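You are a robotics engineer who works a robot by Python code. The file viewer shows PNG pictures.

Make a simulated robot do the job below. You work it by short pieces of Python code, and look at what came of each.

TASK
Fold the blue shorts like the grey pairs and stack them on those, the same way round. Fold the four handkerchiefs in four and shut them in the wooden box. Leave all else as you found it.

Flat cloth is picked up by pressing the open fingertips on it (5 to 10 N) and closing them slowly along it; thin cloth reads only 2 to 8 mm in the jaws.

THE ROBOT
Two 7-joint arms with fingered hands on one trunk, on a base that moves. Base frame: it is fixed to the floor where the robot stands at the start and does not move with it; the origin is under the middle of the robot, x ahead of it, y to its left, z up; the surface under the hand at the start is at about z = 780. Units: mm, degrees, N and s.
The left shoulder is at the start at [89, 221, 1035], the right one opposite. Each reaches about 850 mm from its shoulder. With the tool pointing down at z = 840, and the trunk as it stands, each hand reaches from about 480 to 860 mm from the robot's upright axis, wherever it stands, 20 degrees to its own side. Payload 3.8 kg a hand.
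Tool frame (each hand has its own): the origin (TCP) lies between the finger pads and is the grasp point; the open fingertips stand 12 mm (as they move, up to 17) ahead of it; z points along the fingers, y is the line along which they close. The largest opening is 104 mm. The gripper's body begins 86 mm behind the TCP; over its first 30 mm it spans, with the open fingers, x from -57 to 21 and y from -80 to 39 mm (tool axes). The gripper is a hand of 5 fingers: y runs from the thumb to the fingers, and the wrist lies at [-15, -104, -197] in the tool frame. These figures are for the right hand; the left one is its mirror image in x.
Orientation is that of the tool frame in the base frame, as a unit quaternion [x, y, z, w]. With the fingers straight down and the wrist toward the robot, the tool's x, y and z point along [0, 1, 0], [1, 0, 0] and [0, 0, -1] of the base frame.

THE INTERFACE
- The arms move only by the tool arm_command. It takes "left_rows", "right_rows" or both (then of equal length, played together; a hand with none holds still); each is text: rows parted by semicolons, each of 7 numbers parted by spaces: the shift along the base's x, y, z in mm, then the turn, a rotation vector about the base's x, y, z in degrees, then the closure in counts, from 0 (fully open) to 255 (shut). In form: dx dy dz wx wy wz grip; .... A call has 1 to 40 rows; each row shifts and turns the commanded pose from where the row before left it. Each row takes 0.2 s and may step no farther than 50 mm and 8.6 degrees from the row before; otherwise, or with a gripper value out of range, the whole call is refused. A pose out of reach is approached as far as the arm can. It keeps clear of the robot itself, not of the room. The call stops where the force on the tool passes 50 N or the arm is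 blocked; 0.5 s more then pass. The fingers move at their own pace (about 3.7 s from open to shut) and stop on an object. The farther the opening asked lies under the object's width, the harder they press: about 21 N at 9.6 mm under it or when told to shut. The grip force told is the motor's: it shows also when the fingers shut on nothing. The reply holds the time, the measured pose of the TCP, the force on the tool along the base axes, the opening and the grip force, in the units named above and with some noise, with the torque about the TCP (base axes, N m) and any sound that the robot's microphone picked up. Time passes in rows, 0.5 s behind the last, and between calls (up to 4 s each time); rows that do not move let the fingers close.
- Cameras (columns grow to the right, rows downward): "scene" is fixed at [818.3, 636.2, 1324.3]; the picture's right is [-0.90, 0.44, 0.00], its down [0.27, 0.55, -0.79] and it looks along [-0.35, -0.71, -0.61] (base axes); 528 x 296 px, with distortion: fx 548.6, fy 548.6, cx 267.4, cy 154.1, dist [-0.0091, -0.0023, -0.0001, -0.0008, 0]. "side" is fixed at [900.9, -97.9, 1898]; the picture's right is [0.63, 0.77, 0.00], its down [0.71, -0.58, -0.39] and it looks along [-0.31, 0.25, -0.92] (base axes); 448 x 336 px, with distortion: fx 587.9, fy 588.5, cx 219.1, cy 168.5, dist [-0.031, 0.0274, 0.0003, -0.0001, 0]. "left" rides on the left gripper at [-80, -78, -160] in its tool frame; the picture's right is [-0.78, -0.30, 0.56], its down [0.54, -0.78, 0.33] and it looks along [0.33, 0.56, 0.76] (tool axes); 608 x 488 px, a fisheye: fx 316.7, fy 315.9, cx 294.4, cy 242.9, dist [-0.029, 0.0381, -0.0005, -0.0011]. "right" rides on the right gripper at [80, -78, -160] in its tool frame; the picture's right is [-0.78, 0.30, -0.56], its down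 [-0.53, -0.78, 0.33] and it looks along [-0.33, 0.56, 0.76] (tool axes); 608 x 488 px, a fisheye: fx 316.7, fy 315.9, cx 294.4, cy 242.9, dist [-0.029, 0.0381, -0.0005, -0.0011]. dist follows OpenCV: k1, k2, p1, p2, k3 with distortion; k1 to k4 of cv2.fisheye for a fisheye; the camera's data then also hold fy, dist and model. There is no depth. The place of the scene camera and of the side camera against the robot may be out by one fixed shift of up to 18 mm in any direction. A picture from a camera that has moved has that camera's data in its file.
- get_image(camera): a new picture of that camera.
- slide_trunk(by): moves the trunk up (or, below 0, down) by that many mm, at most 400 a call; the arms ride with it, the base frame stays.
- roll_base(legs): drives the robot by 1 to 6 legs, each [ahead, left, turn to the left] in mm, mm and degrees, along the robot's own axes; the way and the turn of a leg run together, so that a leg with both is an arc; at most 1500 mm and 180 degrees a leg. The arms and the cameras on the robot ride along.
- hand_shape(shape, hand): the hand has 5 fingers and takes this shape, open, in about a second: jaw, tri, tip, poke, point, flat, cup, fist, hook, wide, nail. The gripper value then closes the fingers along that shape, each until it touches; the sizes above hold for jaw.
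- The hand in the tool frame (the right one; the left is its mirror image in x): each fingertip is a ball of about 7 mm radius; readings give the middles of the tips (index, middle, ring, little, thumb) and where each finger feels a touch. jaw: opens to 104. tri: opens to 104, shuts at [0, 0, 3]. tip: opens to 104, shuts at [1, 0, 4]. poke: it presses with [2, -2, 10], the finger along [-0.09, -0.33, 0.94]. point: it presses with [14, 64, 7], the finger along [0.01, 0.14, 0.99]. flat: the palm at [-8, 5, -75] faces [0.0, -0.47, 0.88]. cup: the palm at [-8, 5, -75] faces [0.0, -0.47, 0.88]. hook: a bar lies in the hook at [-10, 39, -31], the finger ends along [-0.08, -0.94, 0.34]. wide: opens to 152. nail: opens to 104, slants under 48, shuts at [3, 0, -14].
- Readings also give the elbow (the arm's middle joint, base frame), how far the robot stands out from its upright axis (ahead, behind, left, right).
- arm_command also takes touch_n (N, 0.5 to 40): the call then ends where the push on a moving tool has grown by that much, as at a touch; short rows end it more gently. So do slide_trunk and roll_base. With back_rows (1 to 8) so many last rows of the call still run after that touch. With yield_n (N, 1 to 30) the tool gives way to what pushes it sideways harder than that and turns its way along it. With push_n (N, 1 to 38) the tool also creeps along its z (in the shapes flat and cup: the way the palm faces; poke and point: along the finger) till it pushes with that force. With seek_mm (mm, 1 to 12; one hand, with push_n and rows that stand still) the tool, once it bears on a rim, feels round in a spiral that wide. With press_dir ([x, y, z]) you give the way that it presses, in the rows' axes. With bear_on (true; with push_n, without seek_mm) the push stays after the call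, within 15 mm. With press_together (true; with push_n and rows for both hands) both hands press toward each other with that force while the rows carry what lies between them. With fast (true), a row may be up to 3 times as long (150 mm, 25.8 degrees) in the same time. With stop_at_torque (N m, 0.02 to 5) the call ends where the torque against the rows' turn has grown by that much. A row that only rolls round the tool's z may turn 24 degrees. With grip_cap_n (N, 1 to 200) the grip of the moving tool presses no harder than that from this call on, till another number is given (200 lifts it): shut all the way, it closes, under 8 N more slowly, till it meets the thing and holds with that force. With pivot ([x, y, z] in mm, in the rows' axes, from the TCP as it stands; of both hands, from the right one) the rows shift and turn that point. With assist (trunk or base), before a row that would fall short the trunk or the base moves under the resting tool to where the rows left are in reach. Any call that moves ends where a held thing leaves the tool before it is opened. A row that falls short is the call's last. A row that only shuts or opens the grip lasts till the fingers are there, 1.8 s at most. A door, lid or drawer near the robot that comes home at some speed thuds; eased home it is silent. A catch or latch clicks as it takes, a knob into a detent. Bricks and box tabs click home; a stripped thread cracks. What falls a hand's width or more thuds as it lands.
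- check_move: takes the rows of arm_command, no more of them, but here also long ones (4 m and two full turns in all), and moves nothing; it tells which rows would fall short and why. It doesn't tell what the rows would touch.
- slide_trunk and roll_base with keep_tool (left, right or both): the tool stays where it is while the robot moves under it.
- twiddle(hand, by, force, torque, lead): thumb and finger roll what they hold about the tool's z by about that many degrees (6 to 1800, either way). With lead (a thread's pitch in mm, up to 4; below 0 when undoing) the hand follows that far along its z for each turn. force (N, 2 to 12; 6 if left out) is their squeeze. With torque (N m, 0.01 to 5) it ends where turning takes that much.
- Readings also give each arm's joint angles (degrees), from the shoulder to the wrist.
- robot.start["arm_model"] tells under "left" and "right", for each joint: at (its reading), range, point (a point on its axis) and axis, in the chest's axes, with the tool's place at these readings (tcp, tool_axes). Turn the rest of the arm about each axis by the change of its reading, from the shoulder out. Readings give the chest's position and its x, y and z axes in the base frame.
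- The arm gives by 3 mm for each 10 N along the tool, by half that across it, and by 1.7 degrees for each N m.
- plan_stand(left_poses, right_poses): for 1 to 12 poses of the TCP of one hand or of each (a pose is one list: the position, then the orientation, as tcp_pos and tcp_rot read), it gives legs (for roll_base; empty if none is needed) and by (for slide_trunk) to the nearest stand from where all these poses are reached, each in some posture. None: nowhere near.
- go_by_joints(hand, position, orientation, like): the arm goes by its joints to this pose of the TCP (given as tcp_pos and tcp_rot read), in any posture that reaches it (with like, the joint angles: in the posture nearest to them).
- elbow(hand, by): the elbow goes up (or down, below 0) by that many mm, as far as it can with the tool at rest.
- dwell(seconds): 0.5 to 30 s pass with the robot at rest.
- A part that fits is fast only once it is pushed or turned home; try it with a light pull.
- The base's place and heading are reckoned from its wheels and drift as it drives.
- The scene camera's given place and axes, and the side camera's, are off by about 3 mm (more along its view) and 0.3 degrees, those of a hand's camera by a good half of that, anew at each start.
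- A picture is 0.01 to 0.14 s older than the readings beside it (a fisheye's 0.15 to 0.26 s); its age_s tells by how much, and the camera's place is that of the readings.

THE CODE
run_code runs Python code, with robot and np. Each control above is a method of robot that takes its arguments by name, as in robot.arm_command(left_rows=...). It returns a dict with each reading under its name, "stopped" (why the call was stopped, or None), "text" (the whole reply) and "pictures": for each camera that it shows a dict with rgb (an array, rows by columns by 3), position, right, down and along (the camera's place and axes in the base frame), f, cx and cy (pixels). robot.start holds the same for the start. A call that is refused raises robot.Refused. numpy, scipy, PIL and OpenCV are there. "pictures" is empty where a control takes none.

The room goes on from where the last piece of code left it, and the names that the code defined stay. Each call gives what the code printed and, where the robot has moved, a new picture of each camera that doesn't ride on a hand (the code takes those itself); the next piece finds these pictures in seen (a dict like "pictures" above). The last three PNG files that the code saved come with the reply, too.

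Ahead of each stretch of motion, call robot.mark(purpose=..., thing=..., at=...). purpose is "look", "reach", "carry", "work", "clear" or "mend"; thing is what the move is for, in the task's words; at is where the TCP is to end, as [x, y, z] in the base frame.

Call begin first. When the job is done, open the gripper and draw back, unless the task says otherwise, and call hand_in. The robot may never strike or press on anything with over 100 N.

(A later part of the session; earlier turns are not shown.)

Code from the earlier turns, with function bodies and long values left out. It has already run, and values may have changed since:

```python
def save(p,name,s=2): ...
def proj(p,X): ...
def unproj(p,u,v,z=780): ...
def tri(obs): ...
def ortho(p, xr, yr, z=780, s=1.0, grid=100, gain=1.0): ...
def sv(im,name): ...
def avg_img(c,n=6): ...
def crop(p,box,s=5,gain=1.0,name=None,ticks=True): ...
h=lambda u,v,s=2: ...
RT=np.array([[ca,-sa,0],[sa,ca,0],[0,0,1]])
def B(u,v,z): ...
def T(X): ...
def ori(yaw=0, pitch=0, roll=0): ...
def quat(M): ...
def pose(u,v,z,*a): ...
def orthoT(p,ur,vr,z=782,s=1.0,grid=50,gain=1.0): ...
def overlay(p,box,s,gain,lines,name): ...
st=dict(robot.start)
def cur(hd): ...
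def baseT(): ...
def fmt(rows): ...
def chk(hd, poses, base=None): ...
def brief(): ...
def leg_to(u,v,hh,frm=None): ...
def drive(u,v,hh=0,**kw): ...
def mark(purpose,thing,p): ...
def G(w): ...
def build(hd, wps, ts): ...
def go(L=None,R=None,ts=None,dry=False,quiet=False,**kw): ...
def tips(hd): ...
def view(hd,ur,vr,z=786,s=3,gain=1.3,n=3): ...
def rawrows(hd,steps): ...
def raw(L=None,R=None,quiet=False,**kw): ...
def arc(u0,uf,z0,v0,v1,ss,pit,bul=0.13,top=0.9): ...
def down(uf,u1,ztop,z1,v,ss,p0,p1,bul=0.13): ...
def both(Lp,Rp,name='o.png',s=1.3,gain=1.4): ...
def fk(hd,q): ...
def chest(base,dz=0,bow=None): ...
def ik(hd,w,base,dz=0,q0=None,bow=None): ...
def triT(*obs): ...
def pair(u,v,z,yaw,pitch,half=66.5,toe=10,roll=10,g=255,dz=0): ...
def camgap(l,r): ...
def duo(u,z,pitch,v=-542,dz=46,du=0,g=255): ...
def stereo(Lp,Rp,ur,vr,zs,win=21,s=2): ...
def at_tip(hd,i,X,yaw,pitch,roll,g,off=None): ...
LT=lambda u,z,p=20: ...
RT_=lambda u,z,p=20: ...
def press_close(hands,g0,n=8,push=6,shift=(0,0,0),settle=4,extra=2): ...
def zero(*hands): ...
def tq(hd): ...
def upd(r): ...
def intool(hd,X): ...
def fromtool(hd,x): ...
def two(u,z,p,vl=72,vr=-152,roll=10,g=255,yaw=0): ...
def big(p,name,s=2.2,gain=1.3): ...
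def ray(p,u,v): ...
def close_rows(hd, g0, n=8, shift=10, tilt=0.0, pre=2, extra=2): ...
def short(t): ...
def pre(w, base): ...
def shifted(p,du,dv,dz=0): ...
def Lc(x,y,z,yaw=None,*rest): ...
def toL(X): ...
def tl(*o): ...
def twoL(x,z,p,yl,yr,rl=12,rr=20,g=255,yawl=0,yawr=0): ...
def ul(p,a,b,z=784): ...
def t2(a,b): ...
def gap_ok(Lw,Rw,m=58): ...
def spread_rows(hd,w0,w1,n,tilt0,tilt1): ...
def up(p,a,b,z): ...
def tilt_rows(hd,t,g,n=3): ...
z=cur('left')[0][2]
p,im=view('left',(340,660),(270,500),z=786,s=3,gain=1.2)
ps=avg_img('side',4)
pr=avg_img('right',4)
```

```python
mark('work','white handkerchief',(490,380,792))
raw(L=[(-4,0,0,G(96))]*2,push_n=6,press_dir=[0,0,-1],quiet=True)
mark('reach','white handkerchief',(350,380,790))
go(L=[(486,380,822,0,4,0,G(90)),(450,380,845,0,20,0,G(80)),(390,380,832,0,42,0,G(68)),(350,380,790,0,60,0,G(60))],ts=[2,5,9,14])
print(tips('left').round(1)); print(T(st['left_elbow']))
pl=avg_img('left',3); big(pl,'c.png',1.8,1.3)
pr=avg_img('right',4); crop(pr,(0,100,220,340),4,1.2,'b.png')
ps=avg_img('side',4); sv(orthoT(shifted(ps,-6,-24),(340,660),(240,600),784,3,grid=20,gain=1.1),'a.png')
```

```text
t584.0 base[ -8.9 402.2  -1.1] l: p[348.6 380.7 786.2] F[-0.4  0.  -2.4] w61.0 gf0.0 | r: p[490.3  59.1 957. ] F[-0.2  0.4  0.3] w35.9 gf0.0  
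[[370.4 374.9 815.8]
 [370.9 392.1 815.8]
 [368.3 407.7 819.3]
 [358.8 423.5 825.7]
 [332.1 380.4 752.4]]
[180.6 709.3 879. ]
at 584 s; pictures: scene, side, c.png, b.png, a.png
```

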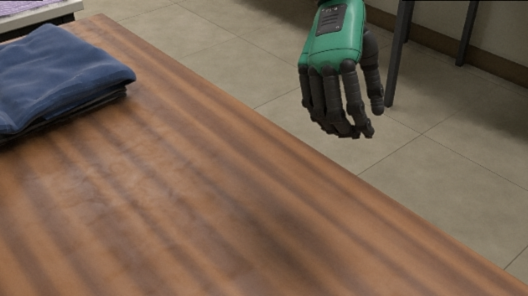

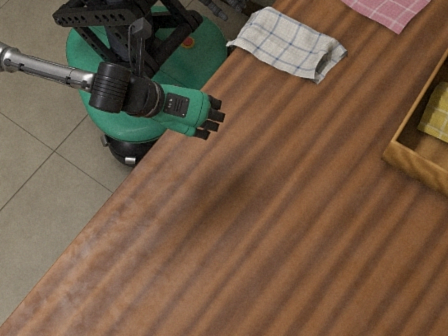

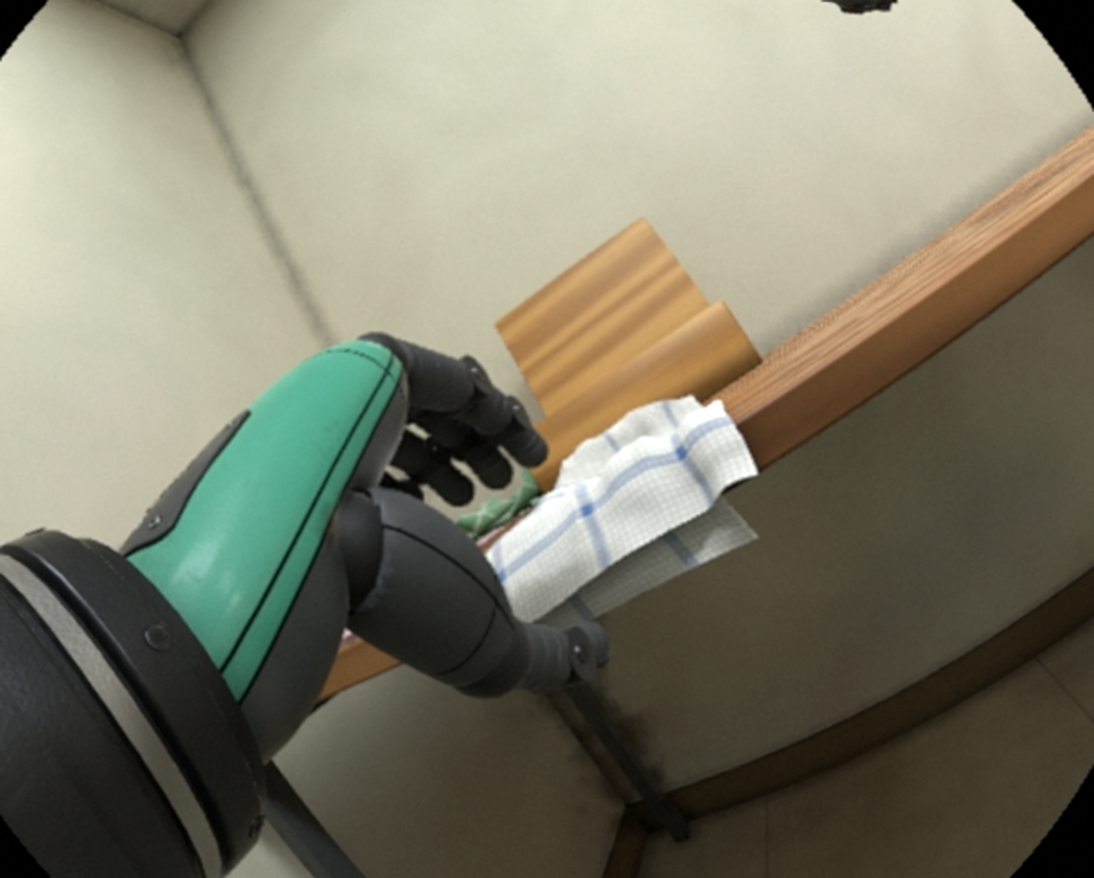

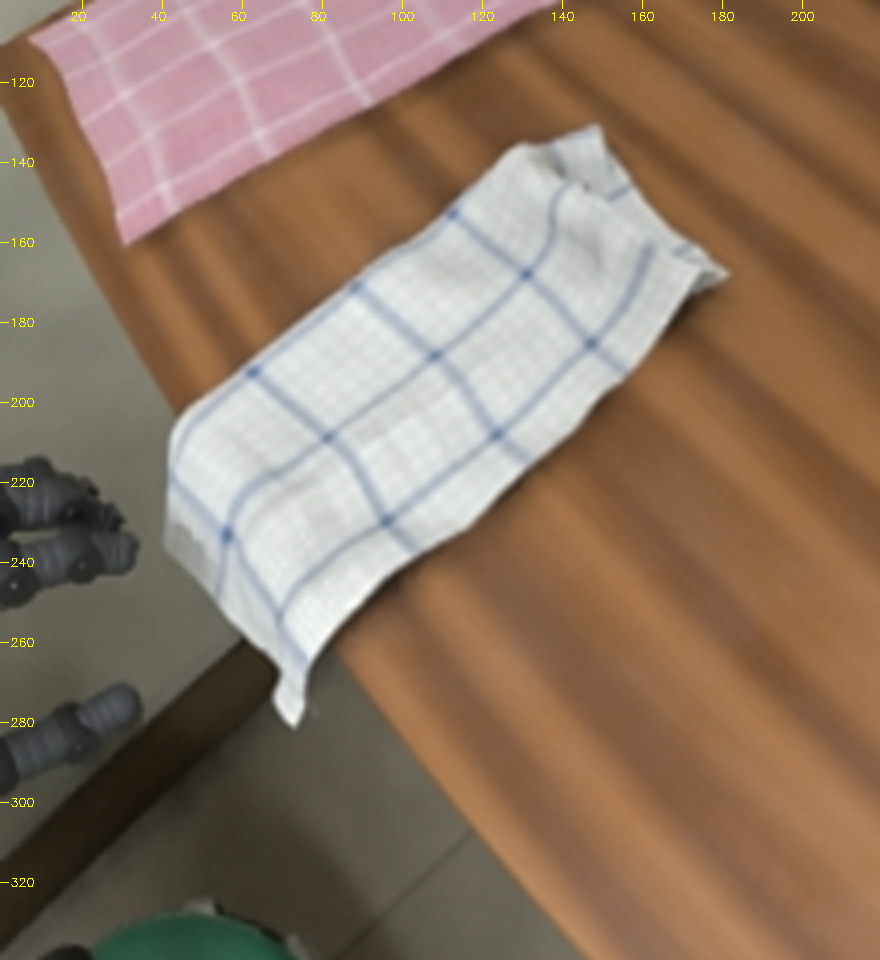

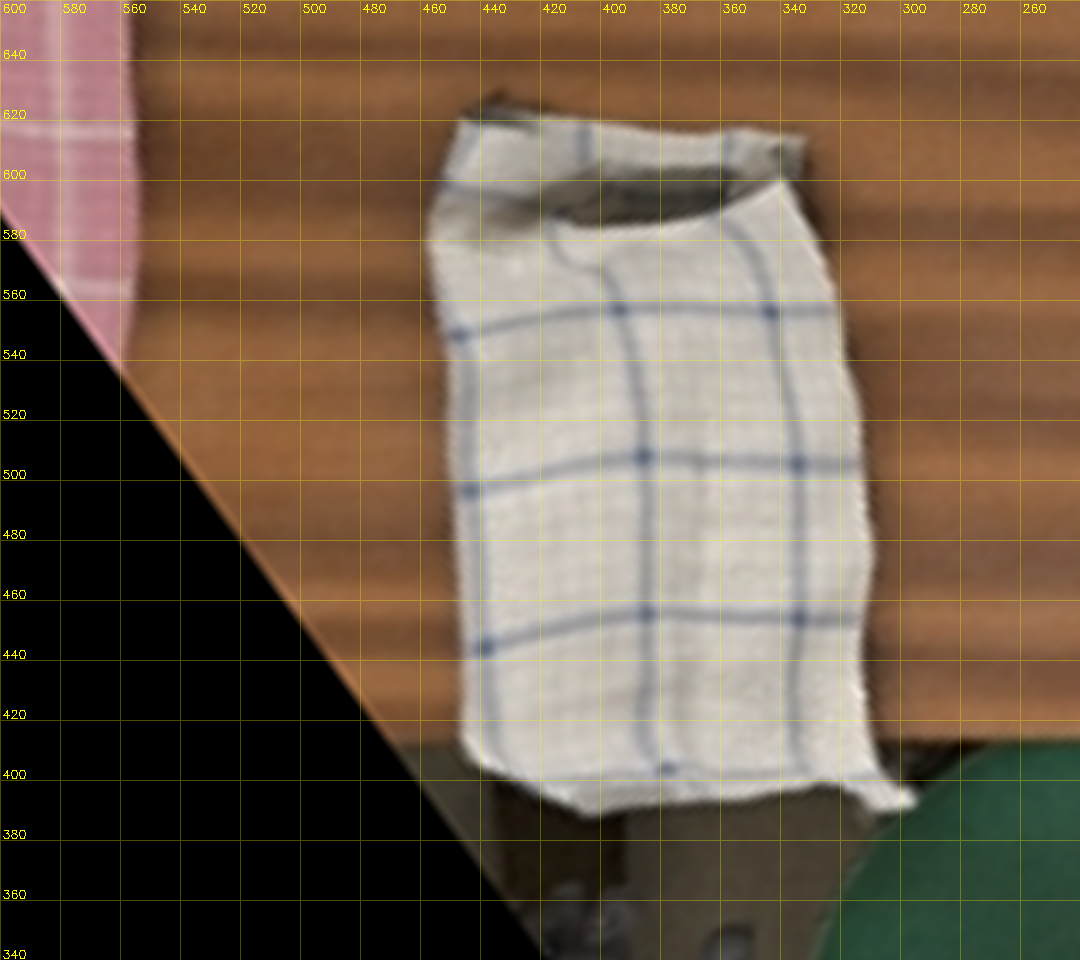

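```python
def onU(p,a,b,u):
    o=T(np.array(p['position'],float)); q=T(unproj(p,a,b,o[2]-100)); q2=T(unproj(p,a,b,o[2]+100))
    d=q-o
    if d[0]<0: d=q2-o
    return (o+d*(u-o[0])/d[0]).round(1)
print(T(pl['position']))
print('top edge of table',[onU(pl,a/1.8,b/1.8,413) for a,b in[(745,421),(900,305)]])
print('under edge',[onU(pl,a/1.8,b/1.8,413) for a,b in[(765,467),(900,378),(360,680)]])
for u in (395,405,412):
    print(u,'top layer edge',[onU(pl,a/1.8,b/1.8,u) for a,b in[(757,473),(713,503),(608,567),(530,621)]],'bottom',[onU(pl,a/1.8,b/1.8,u) for a,b in[(757,538),(693,567),(598,618)]])
crop(pl,(250,200,450,380),5,1.3,'c.png')
print(triT((pl,586/1.8,511/1.8),(pr,227/4,100+535/4)), triT((pl,608/1.8,567/1.8),(pr,217/4,100+602/4)), triT((pl,757/1.8,473/1.8),(pr,295/4,100+727/4)))
```

```text
[170.3 300.2 801.5]
top edge of table [array([413. , 302.3, 779.6]), array([413. , 216.6, 783.4])]
under edge [array([413. , 305.2, 758.3]), array([413., 234., 758.]), array([413. , 563.5, 760.2])]
395 top layer edge [array([395. , 308.8, 761.2]), array([395. , 330.2, 760.2]), array([395. , 382.2, 758.8]), array([395. , 428.1, 753.4])] bottom [array([395. , 322. , 738.2]), array([395. , 350.9, 741. ]), array([395. , 398.9, 740.6])]
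405 top layer edge [array([405. , 309.2, 759.4]), array([405. , 331.5, 758.3]), array([405. , 385.9, 756.9]), array([405. , 433.8, 751.3])] bottom [array([405. , 323. , 735.4]), array([405. , 353.2, 738.3]), array([405. , 403.3, 737.8])]
412 top layer edge [array([412. , 309.5, 758.2]), array([412. , 332.4, 757. ]), array([412. , 388.4, 755.6]), array([412. , 437.8, 749.8])] bottom [array([412. , 323.7, 733.4]), array([412. , 354.7, 736.4]), array([412. , 406.3, 735.9])]
(array([405.2, 381. , 783.8]), array([0.5, 0.5])) (array([386.6, 379.6, 760.8]), array([0.5, 0.5])) (array([384.7, 309. , 763.5]), array([0.8, 0.8]))
at 584 s; pictures: c.png
```

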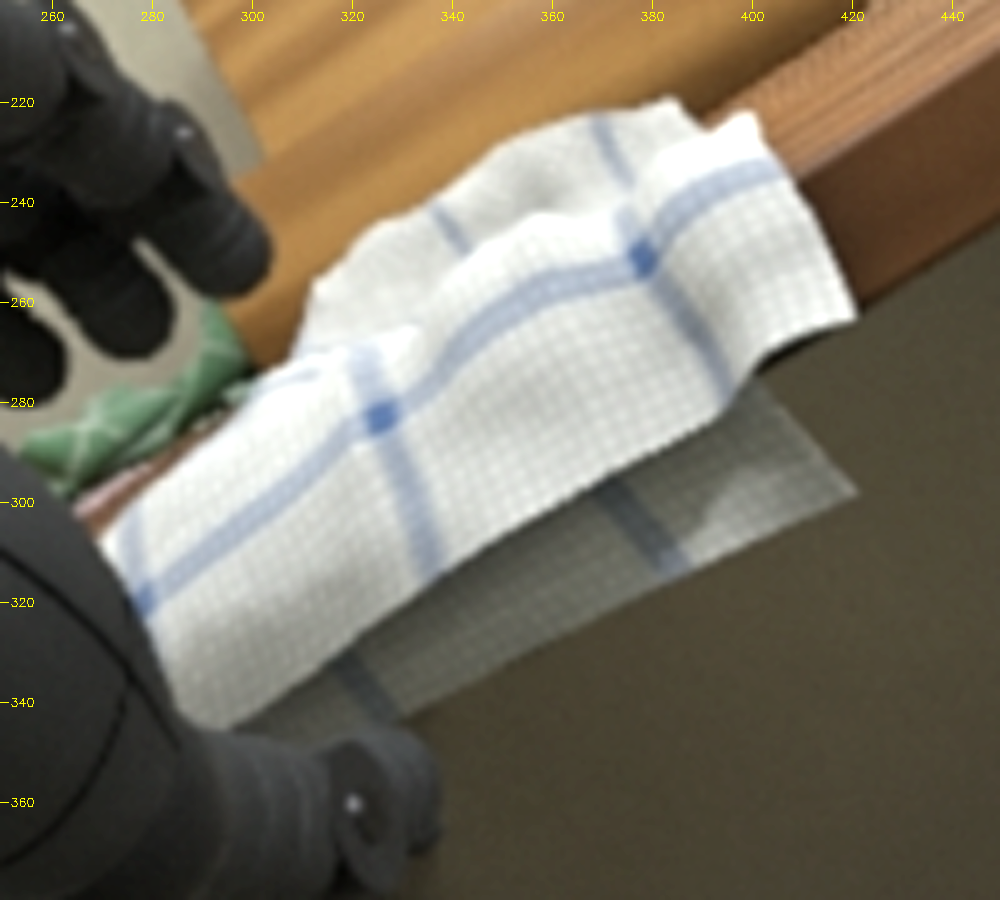

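```python
def thumbAt(u,v,z,w,pitch=60,yaw=0,g=None):
    M=RT.T@ori(yaw,pitch,0); p=np.array([u,v,z])+(w/2+7.5)*M[:,1]-2.5*M[:,2]
    return (*p,yaw,pitch,0,G(w) if g is None else g)
w=thumbAt(428,383,721,82); print(np.round(w,1))
mark('reach','white handkerchief',w)
go(L=[thumbAt(365,383,724,80),w],ts=[5,9],touch_n=6)
print(tips('left').round(1))
pl2=avg_img('left',3); crop(pl2,(200,150,480,400),3.6,1.4,'c.png')
pr=avg_img('right',4); crop(pr,(0,140,200,340),4,1.2,'b.png')
```

```text
[450.1 383.  764.3   0.   60.    0.   53.9]
t588.6 base[ -8.9 402.2  -1.1] l: p[450.6 383.3 764.1] F[-0.1  0.1 -1.9] w83.4 gf0.1 | r: p[490.3  59.1 957. ] F[-0.1  0.4  0.3] w35.9 gf0.1  
[[478.4 377.8 804. ]
 [478.1 395.  804.3]
 [474.2 411.4 806.3]
 [462.  424.7 812.6]
 [428.3 383.7 719.9]]
at 589 s; pictures: scene, side, c.png, b.png
```

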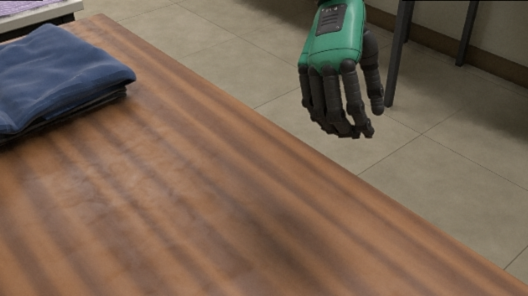

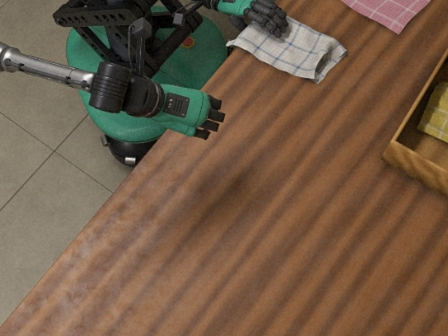

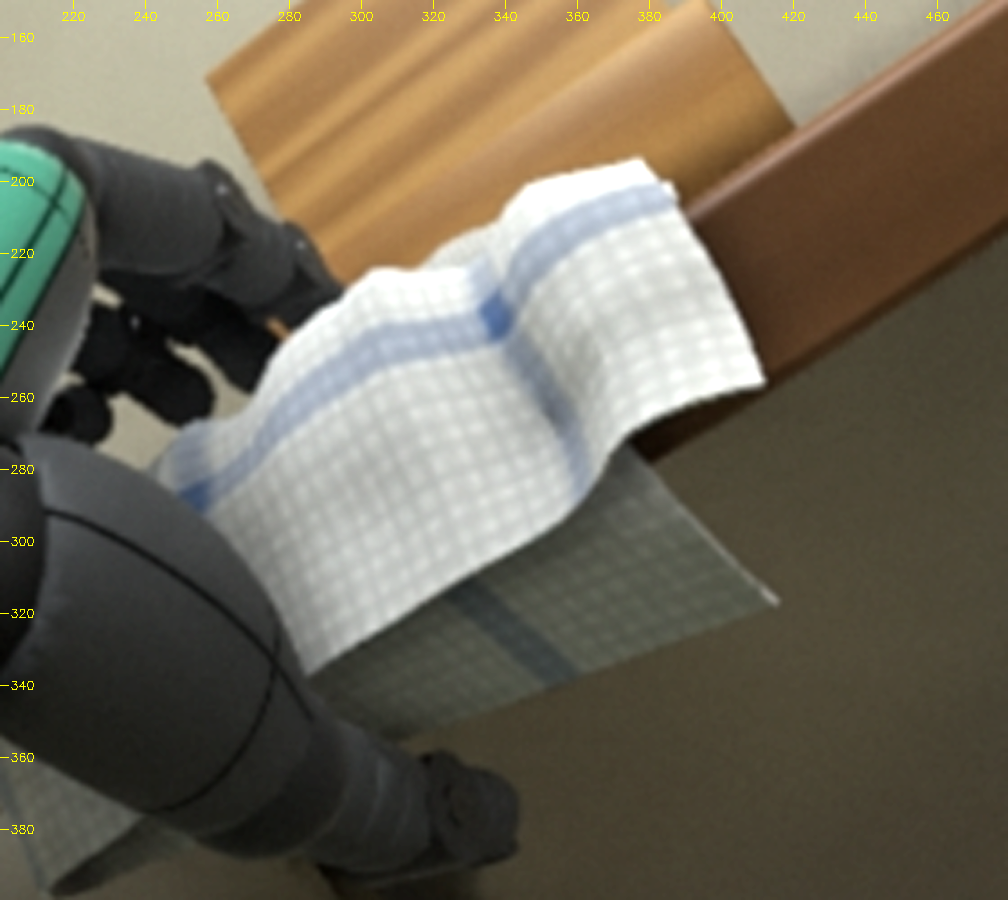

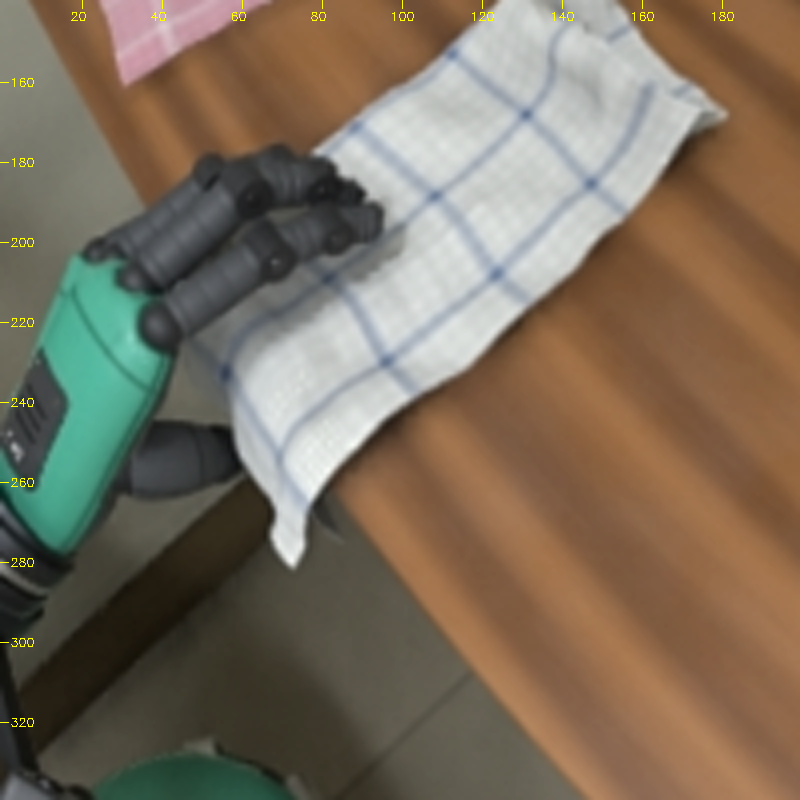

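```python
print(triT((pl,693/1.8,567/1.8),(pl2,200+562/3.6,150+680/3.6)), triT((pl,757/1.8,538/1.8),(pl2,200+778/3.6,150+603/3.6),(pr,343/4,140+540/4)))
print(triT((pl,757/1.8,473/1.8),(pl2,200+765/3.6,150+381/3.6)), triT((pl,586/1.8,511/1.8),(pl2,200+192/3.6,150+496/3.6)))
print([onU(pl2,200+a/3.6,150+b/3.6,413) for a,b in[(700,215),(800,355),(1000,210)]])
```

```text
(array([429. , 358.6, 732.3]), array([0.5, 0.5])) (array([403.2, 322.7, 736.2]), array([0.3, 1.6, 1.6]))
(array([408.7, 309.3, 758.7]), array([0., 0.])) (array([402. , 379.1, 784.4]), array([0.8, 0.8]))
[array([413. , 305.2, 779.7]), array([413. , 304.1, 758.5]), array([413. , 272.9, 759.5])]
at 589 s; pictures: none, as the robot has not moved
```

```python
w=thumbAt(398,383,782,36)
mark('reach','white handkerchief',w)
go(L=[thumbAt(421,383,734,76),thumbAt(405,383,744,66),thumbAt(396,383,760,54),w],ts=[2,4,7,11],touch_n=6)
print(tips('left').round(1))
pl2=avg_img('left',3); crop(pl2,(200,150,480,400),3.6,1.3,'c.png')
pr=avg_img('right',4); crop(pr,(0,140,200,340),4,1.2,'b.png')
```

```text
t592.1 base[ -8.9 402.2  -1.1] l: p[408.8 383.  805.4] F[-0.4 -0.3 -1.7] w37.0 gf0.0 | r: p[490.2  59.1 957.1] F[-0.2  0.5  0.3] w35.9 gf0.0  
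[[424.1 377.9 824.3]
 [424.4 394.5 825.2]
 [419.4 409.7 825.2]
 [410.4 426.3 832.9]
 [397.7 382.9 781.2]]
at 592 s; pictures: scene, side, c.png, b.png
```

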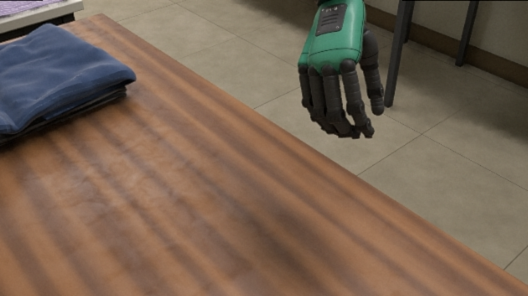

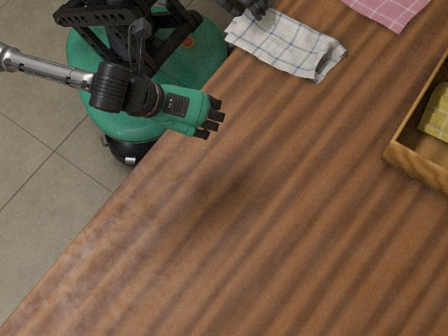

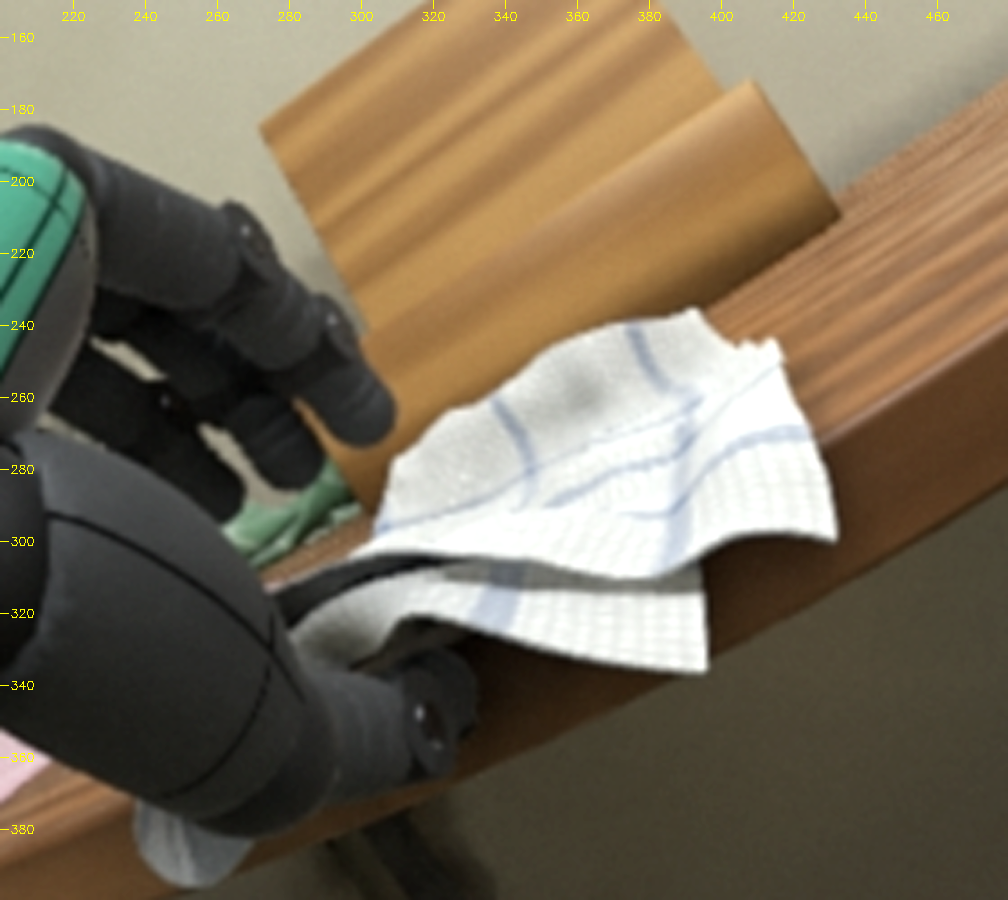

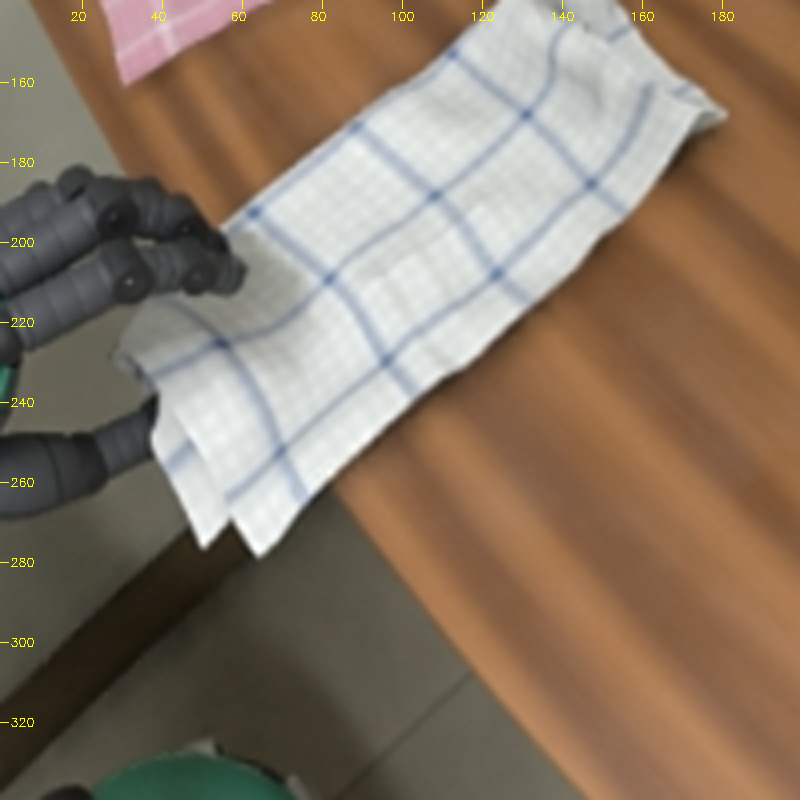

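```python
w=thumbAt(401,383,787,0,g=255)
mark('work','white handkerchief',w)
go(L=[w,w],ts=[7,9])
print(tips('left').round(1))
pl2=avg_img('left',3); crop(pl2,(200,150,480,400),3.6,1.3,'a.png')
go(L=[(412,383,825,0,50,0,255),(438,383,868,0,30,0,255)],ts=[3,7])
pl2=avg_img('left',3); big(pl2,'c.png',1.7,1.2)
pr=avg_img('right',4); crop(pr,(0,100,200,320),4,1.2,'b.png')
```

```text
t595.2 base[ -8.9 402.2  -1.1] l: p[402.1 382.3 795.3] F[ 0.1 -0.1 -1.8] w4.1 gf21.2 | r: p[490.2  59.1 957.1] F[-0.1  0.5  0.2] w35.9 gf0.0  
[[409.6 376.8 801.4]
 [406.5 393.7 799.4]
 [404.1 409.4 798.6]
 [394.5 425.3 807. ]
 [401.  382.2 791.9]]
t597.1 base[ -8.9 402.2  -1.1] l: p[437.6 382.8 868.2] F[-0.1  0.3 -1.2] w3.0 gf21.1 | r: p[490.4  59.1 956.9] F[-0.   0.6  0.3] w35.9 gf0.1
at 597 s; pictures: scene, side, a.png, c.png, b.png
```

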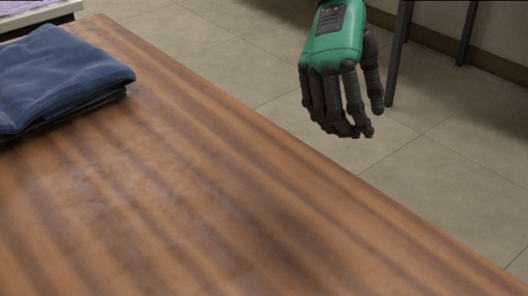

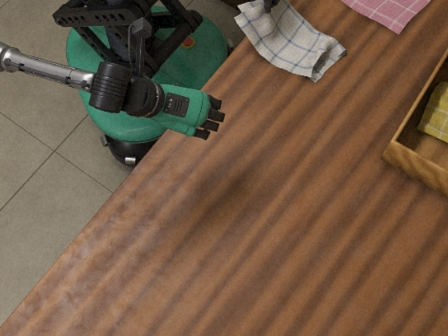

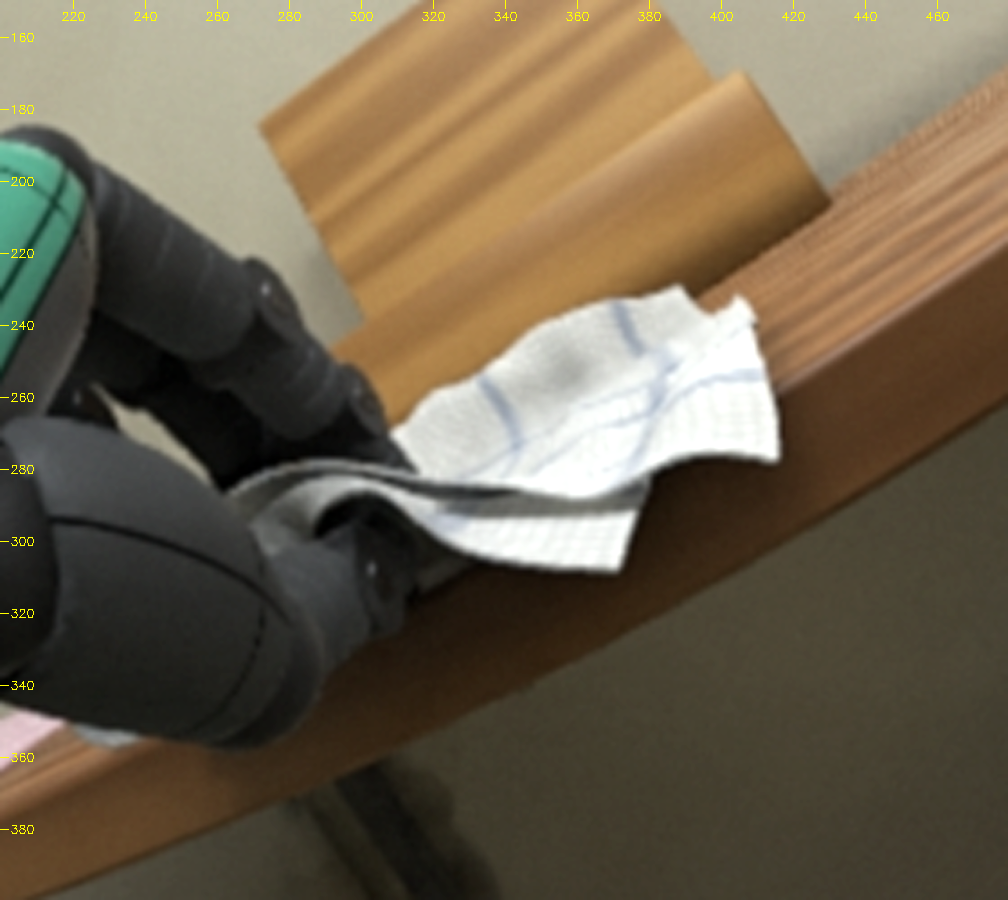

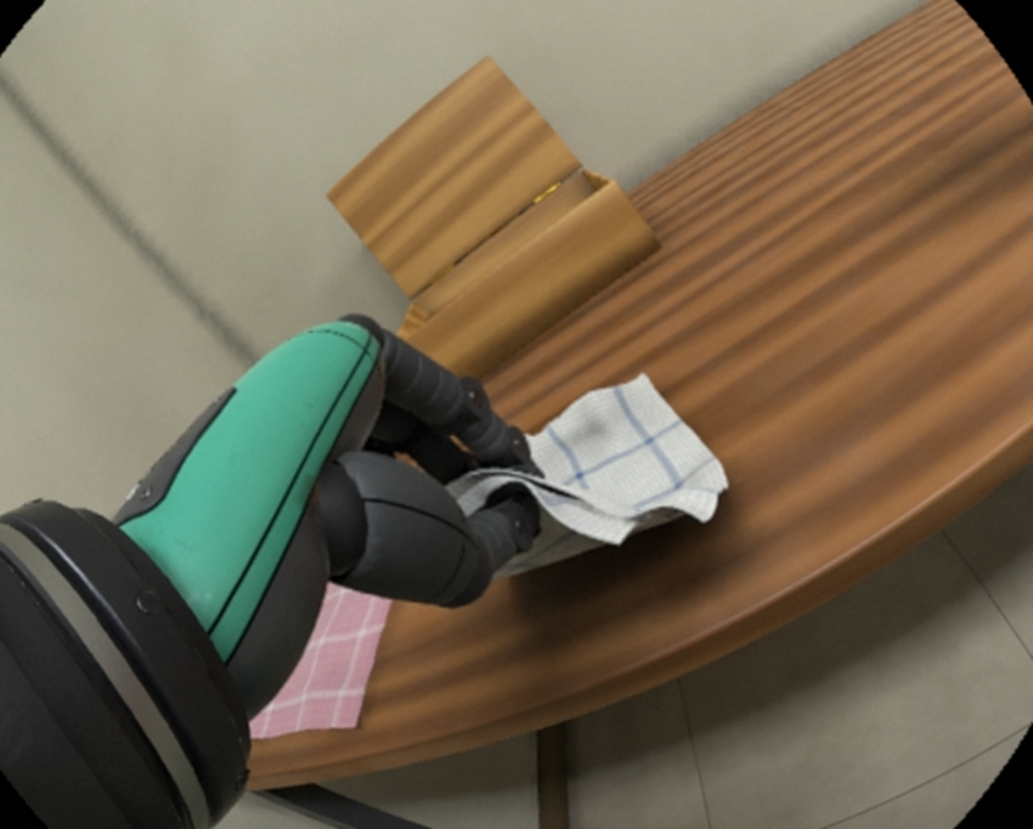

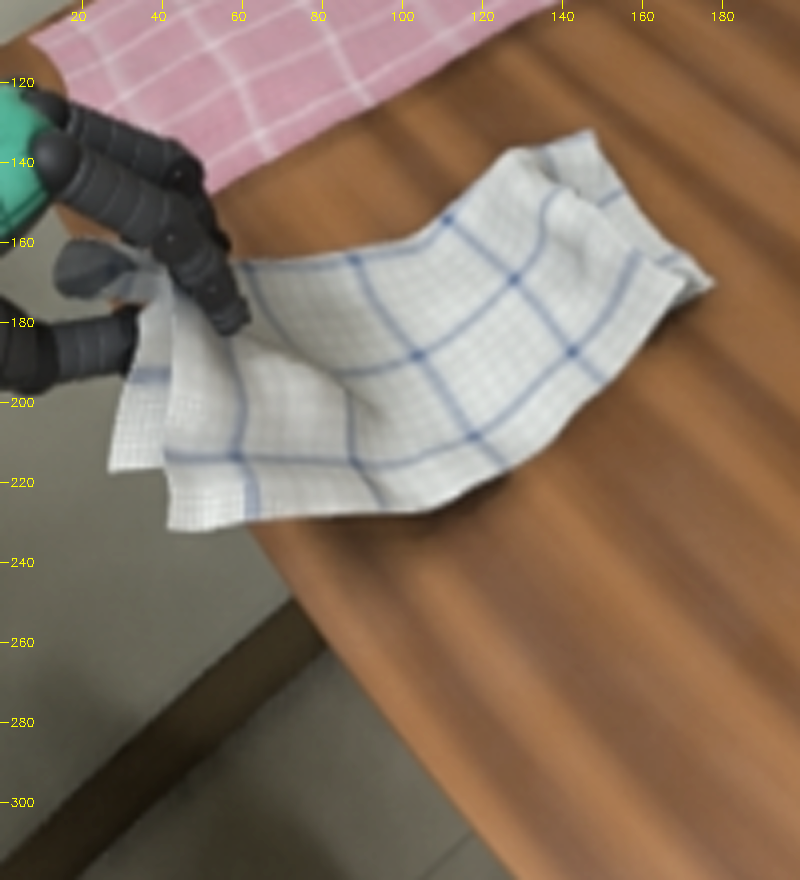

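```python
seq=[(907,339,1130,-89,0,0),(907,339,1042,-89,0,0),(907,415,977,-89,-5,0),(907,497,905,-89,-10,0),(907,440,880,-89,-20,0),(907,380,822,-89,-28,0),(907,345,870,-89,-20,0)]
for base in [(211,392,-30),(215,400,-20),(200,430,-25),(215,380,-10)]:
    print(base,short(chk('left',[(500,383,1100,-40,0,0)]+seq,base)) if False else '')
    w0=pre(seq[0],base); 
    print(np.round(w0),short(chk('left',seq,base)))
```

```text
(211, 392, -30) 
[ 626.  692. 1130.  -60.    0.    0.] every row is in reach
(215, 400, -20) 
[ 666.  569. 1130.  -70.    0.    0.] left hand would fall short: row 1 (row 1: the arm is stretched; short by 4.0 mm and 1.0 degrees; another posture of the arm reaches the last pose; with assist the robot looks for a place from which the rows are in reach)
(200, 430, -25) 
[ 674.  605. 1130.  -65.    0.    0.] left hand would fall short: row 1, 6 (row 1: the arm is stretched; short by 6.0 mm and 1.0 degrees; another posture of the arm reaches the last pose; with assist the robot looks for a place from which the rows are in reach)
(215, 380, -10) 
[ 681.  469. 1130.  -80.    0.    0.] left hand would fall short: row 1, 2, 3, 6, 7 (row 1: the arm is stretched; short by 25.0 mm and 6.0 degrees; the last pose is in reach with the trunk moved by -100.0 mm; with assist the robot looks for a place from which the rows are in reach)
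at 597 s; pictures: scene, side
```

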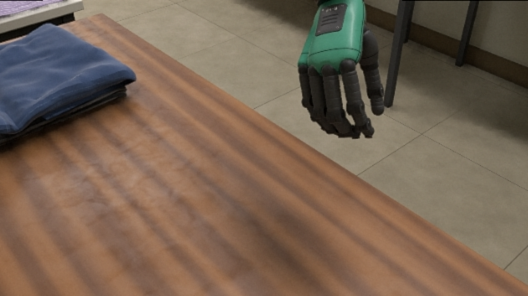

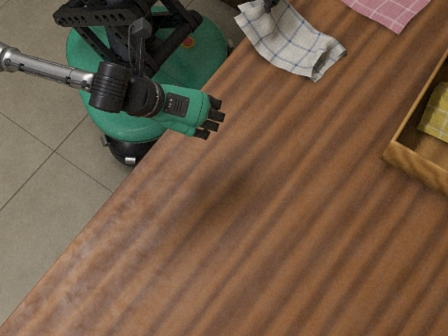

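```python
mark('carry','white handkerchief',(580,540,1130))
go(L=[(490,385,950,-3,12,0,255),(545,400,1050,-15,2,0,255),(580,540,1130,-45,0,0,255)],ts=[5,11,21])
print(T(st['left_elbow']))
pl2=avg_img('left',3); big(pl2,'c.png',1.5,1.2)
pr=avg_img('right',4); big(pr,'b.png',1.7,1.2)
```

```text
t602.2 base[ -8.9 402.2  -1.1] l: p[ 580.4  541.1 1129.2] F[ 0.1  0.3 -0.3] w1.1 gf21.1 | r: p[490.3  59.2 957.1] F[-0.1  0.4  0.3] w35.9 gf0.1  
[ 321.2  729.6 1084.1]
at 604 s; pictures: scene, side, c.png, b.png
```

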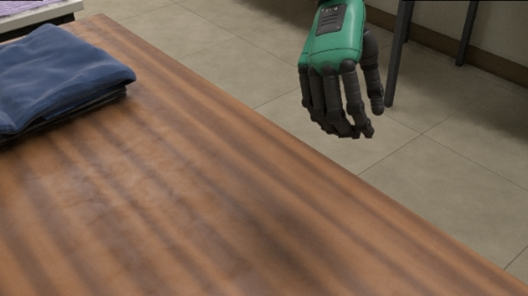

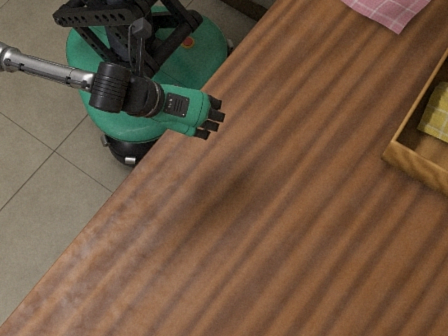

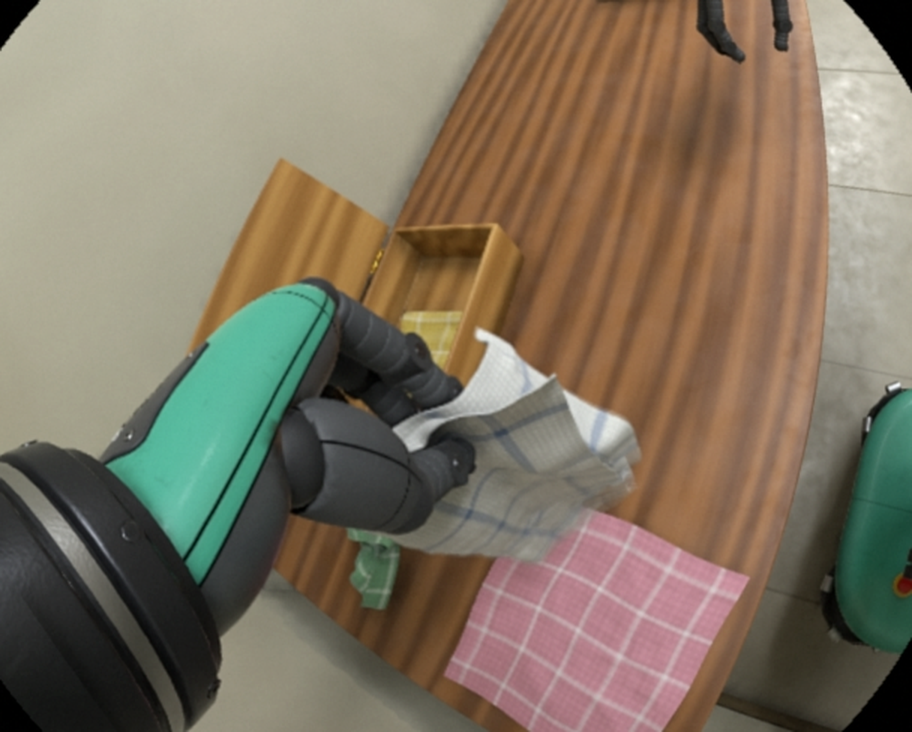

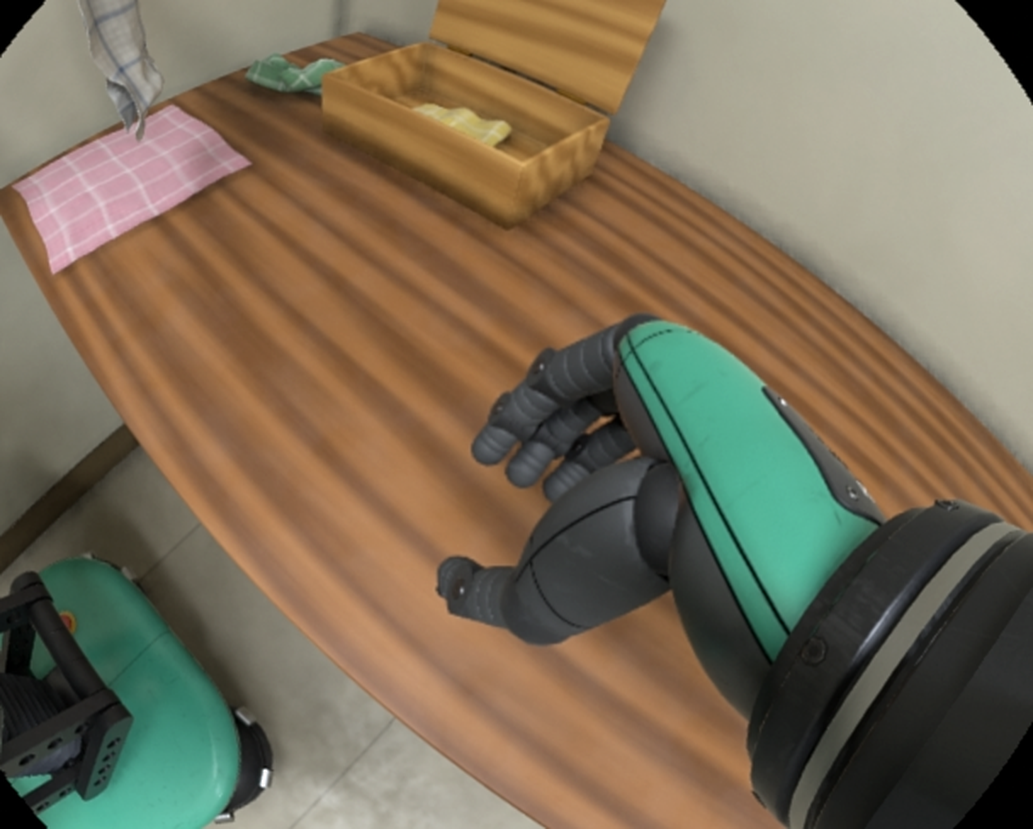

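```python
mark('carry','white handkerchief',(907,345,1125))
drive(211,392,-30)
go(L=(905,345,1122,-89,0,0,255),ts=[8])
pl2=avg_img('left',3); big(pl2,'c.png',1.7,1.2)
ps=avg_img('side',4); big(ps,'a.png',2.2,1.1)
sv(orthoT(pl2,(780,1020),(220,580),864,2.8,grid=20,gain=1.2),'b.png')
```

```text
t606.5 base[217.  387.6 -31.3] l: p[ 795.1  214.9 1128.6] F[-0.2 -0.4  0.3] w1.1 gf21.1 | r: p[ 475.4 -156.4  956.8] F[0.1 0.6 0.4] w35.9 gf0.0  
t609.3 base[217.  387.6 -31.3] l: p[ 904.4  345.9 1122.6] F[ 0.  -0.2 -0.2] w1.1 gf20.6 | r: p[ 475.1 -156.2  957.2] F[0.  0.5 0.3] w35.9 gf0.1
at 611 s; pictures: scene, side, c.png, a.png, b.png
```

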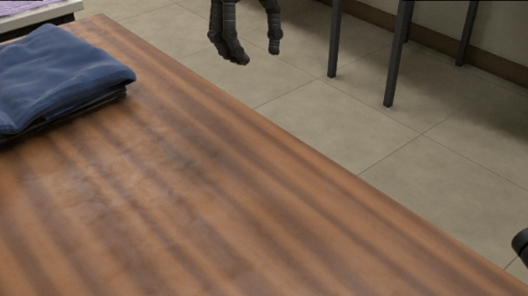

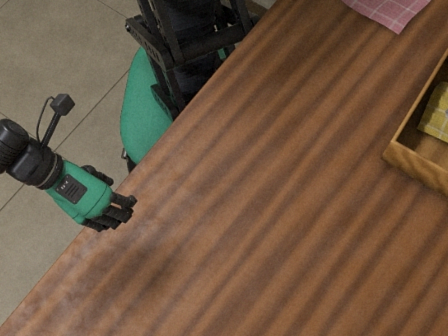

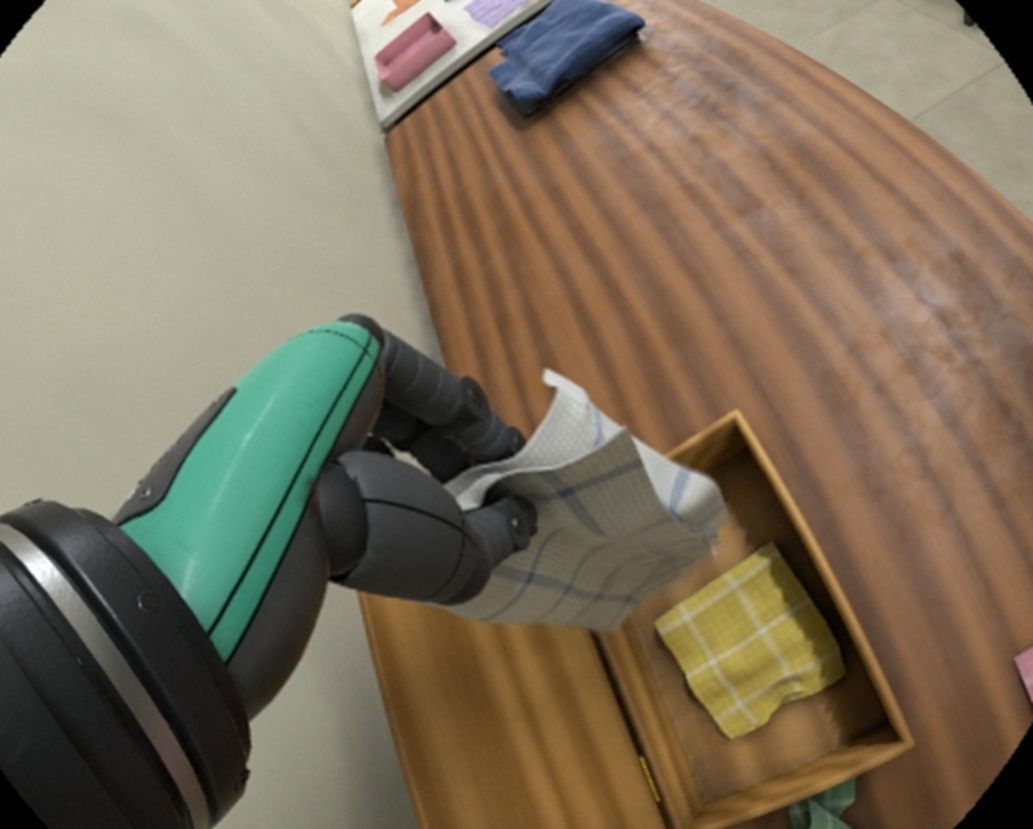

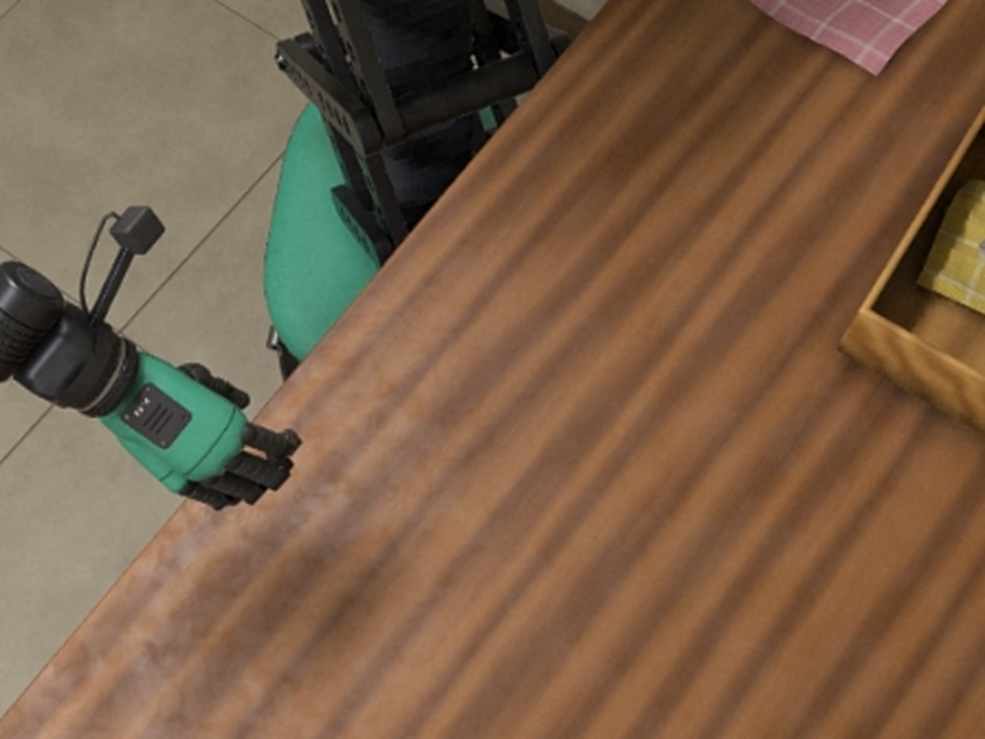

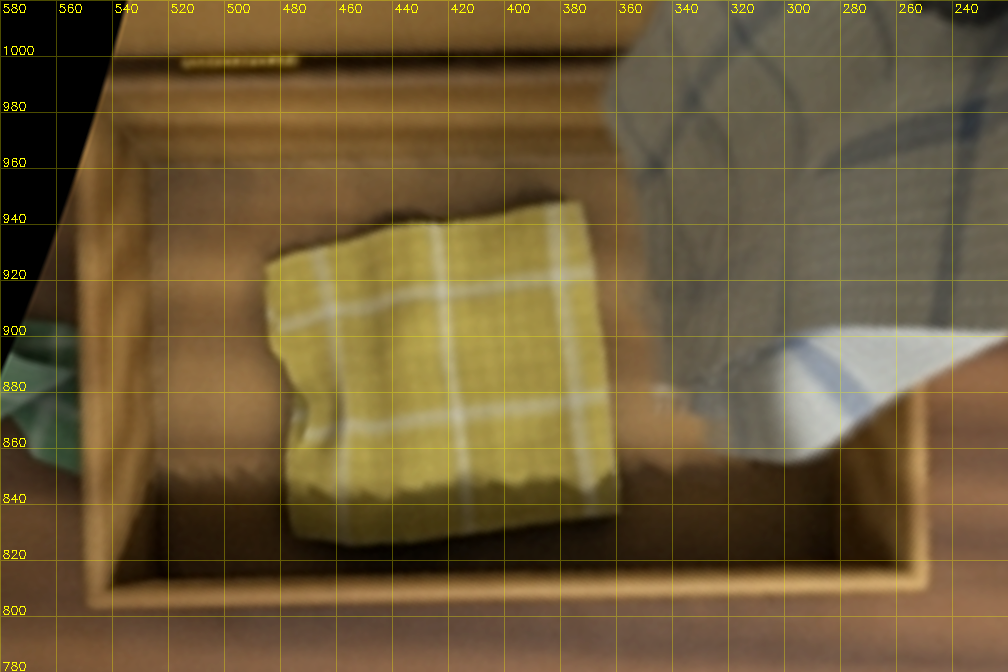

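```python
pl2=avg_img('left',4); crop(pl2,(240,200,460,400),4.6,1.5,'c.png')
sv(orthoT(pl2,(820,1020),(260,420),885,4.5,grid=20,gain=1.5),'b.png'); print(T(pl2['position']))
ps=avg_img('side',4); crop(ps,(370,40,448,200),6,1.2,'a.png')
```

```text
[ 821.8  420.2 1283.4]
at 611 s; pictures: c.png, b.png, a.png
```

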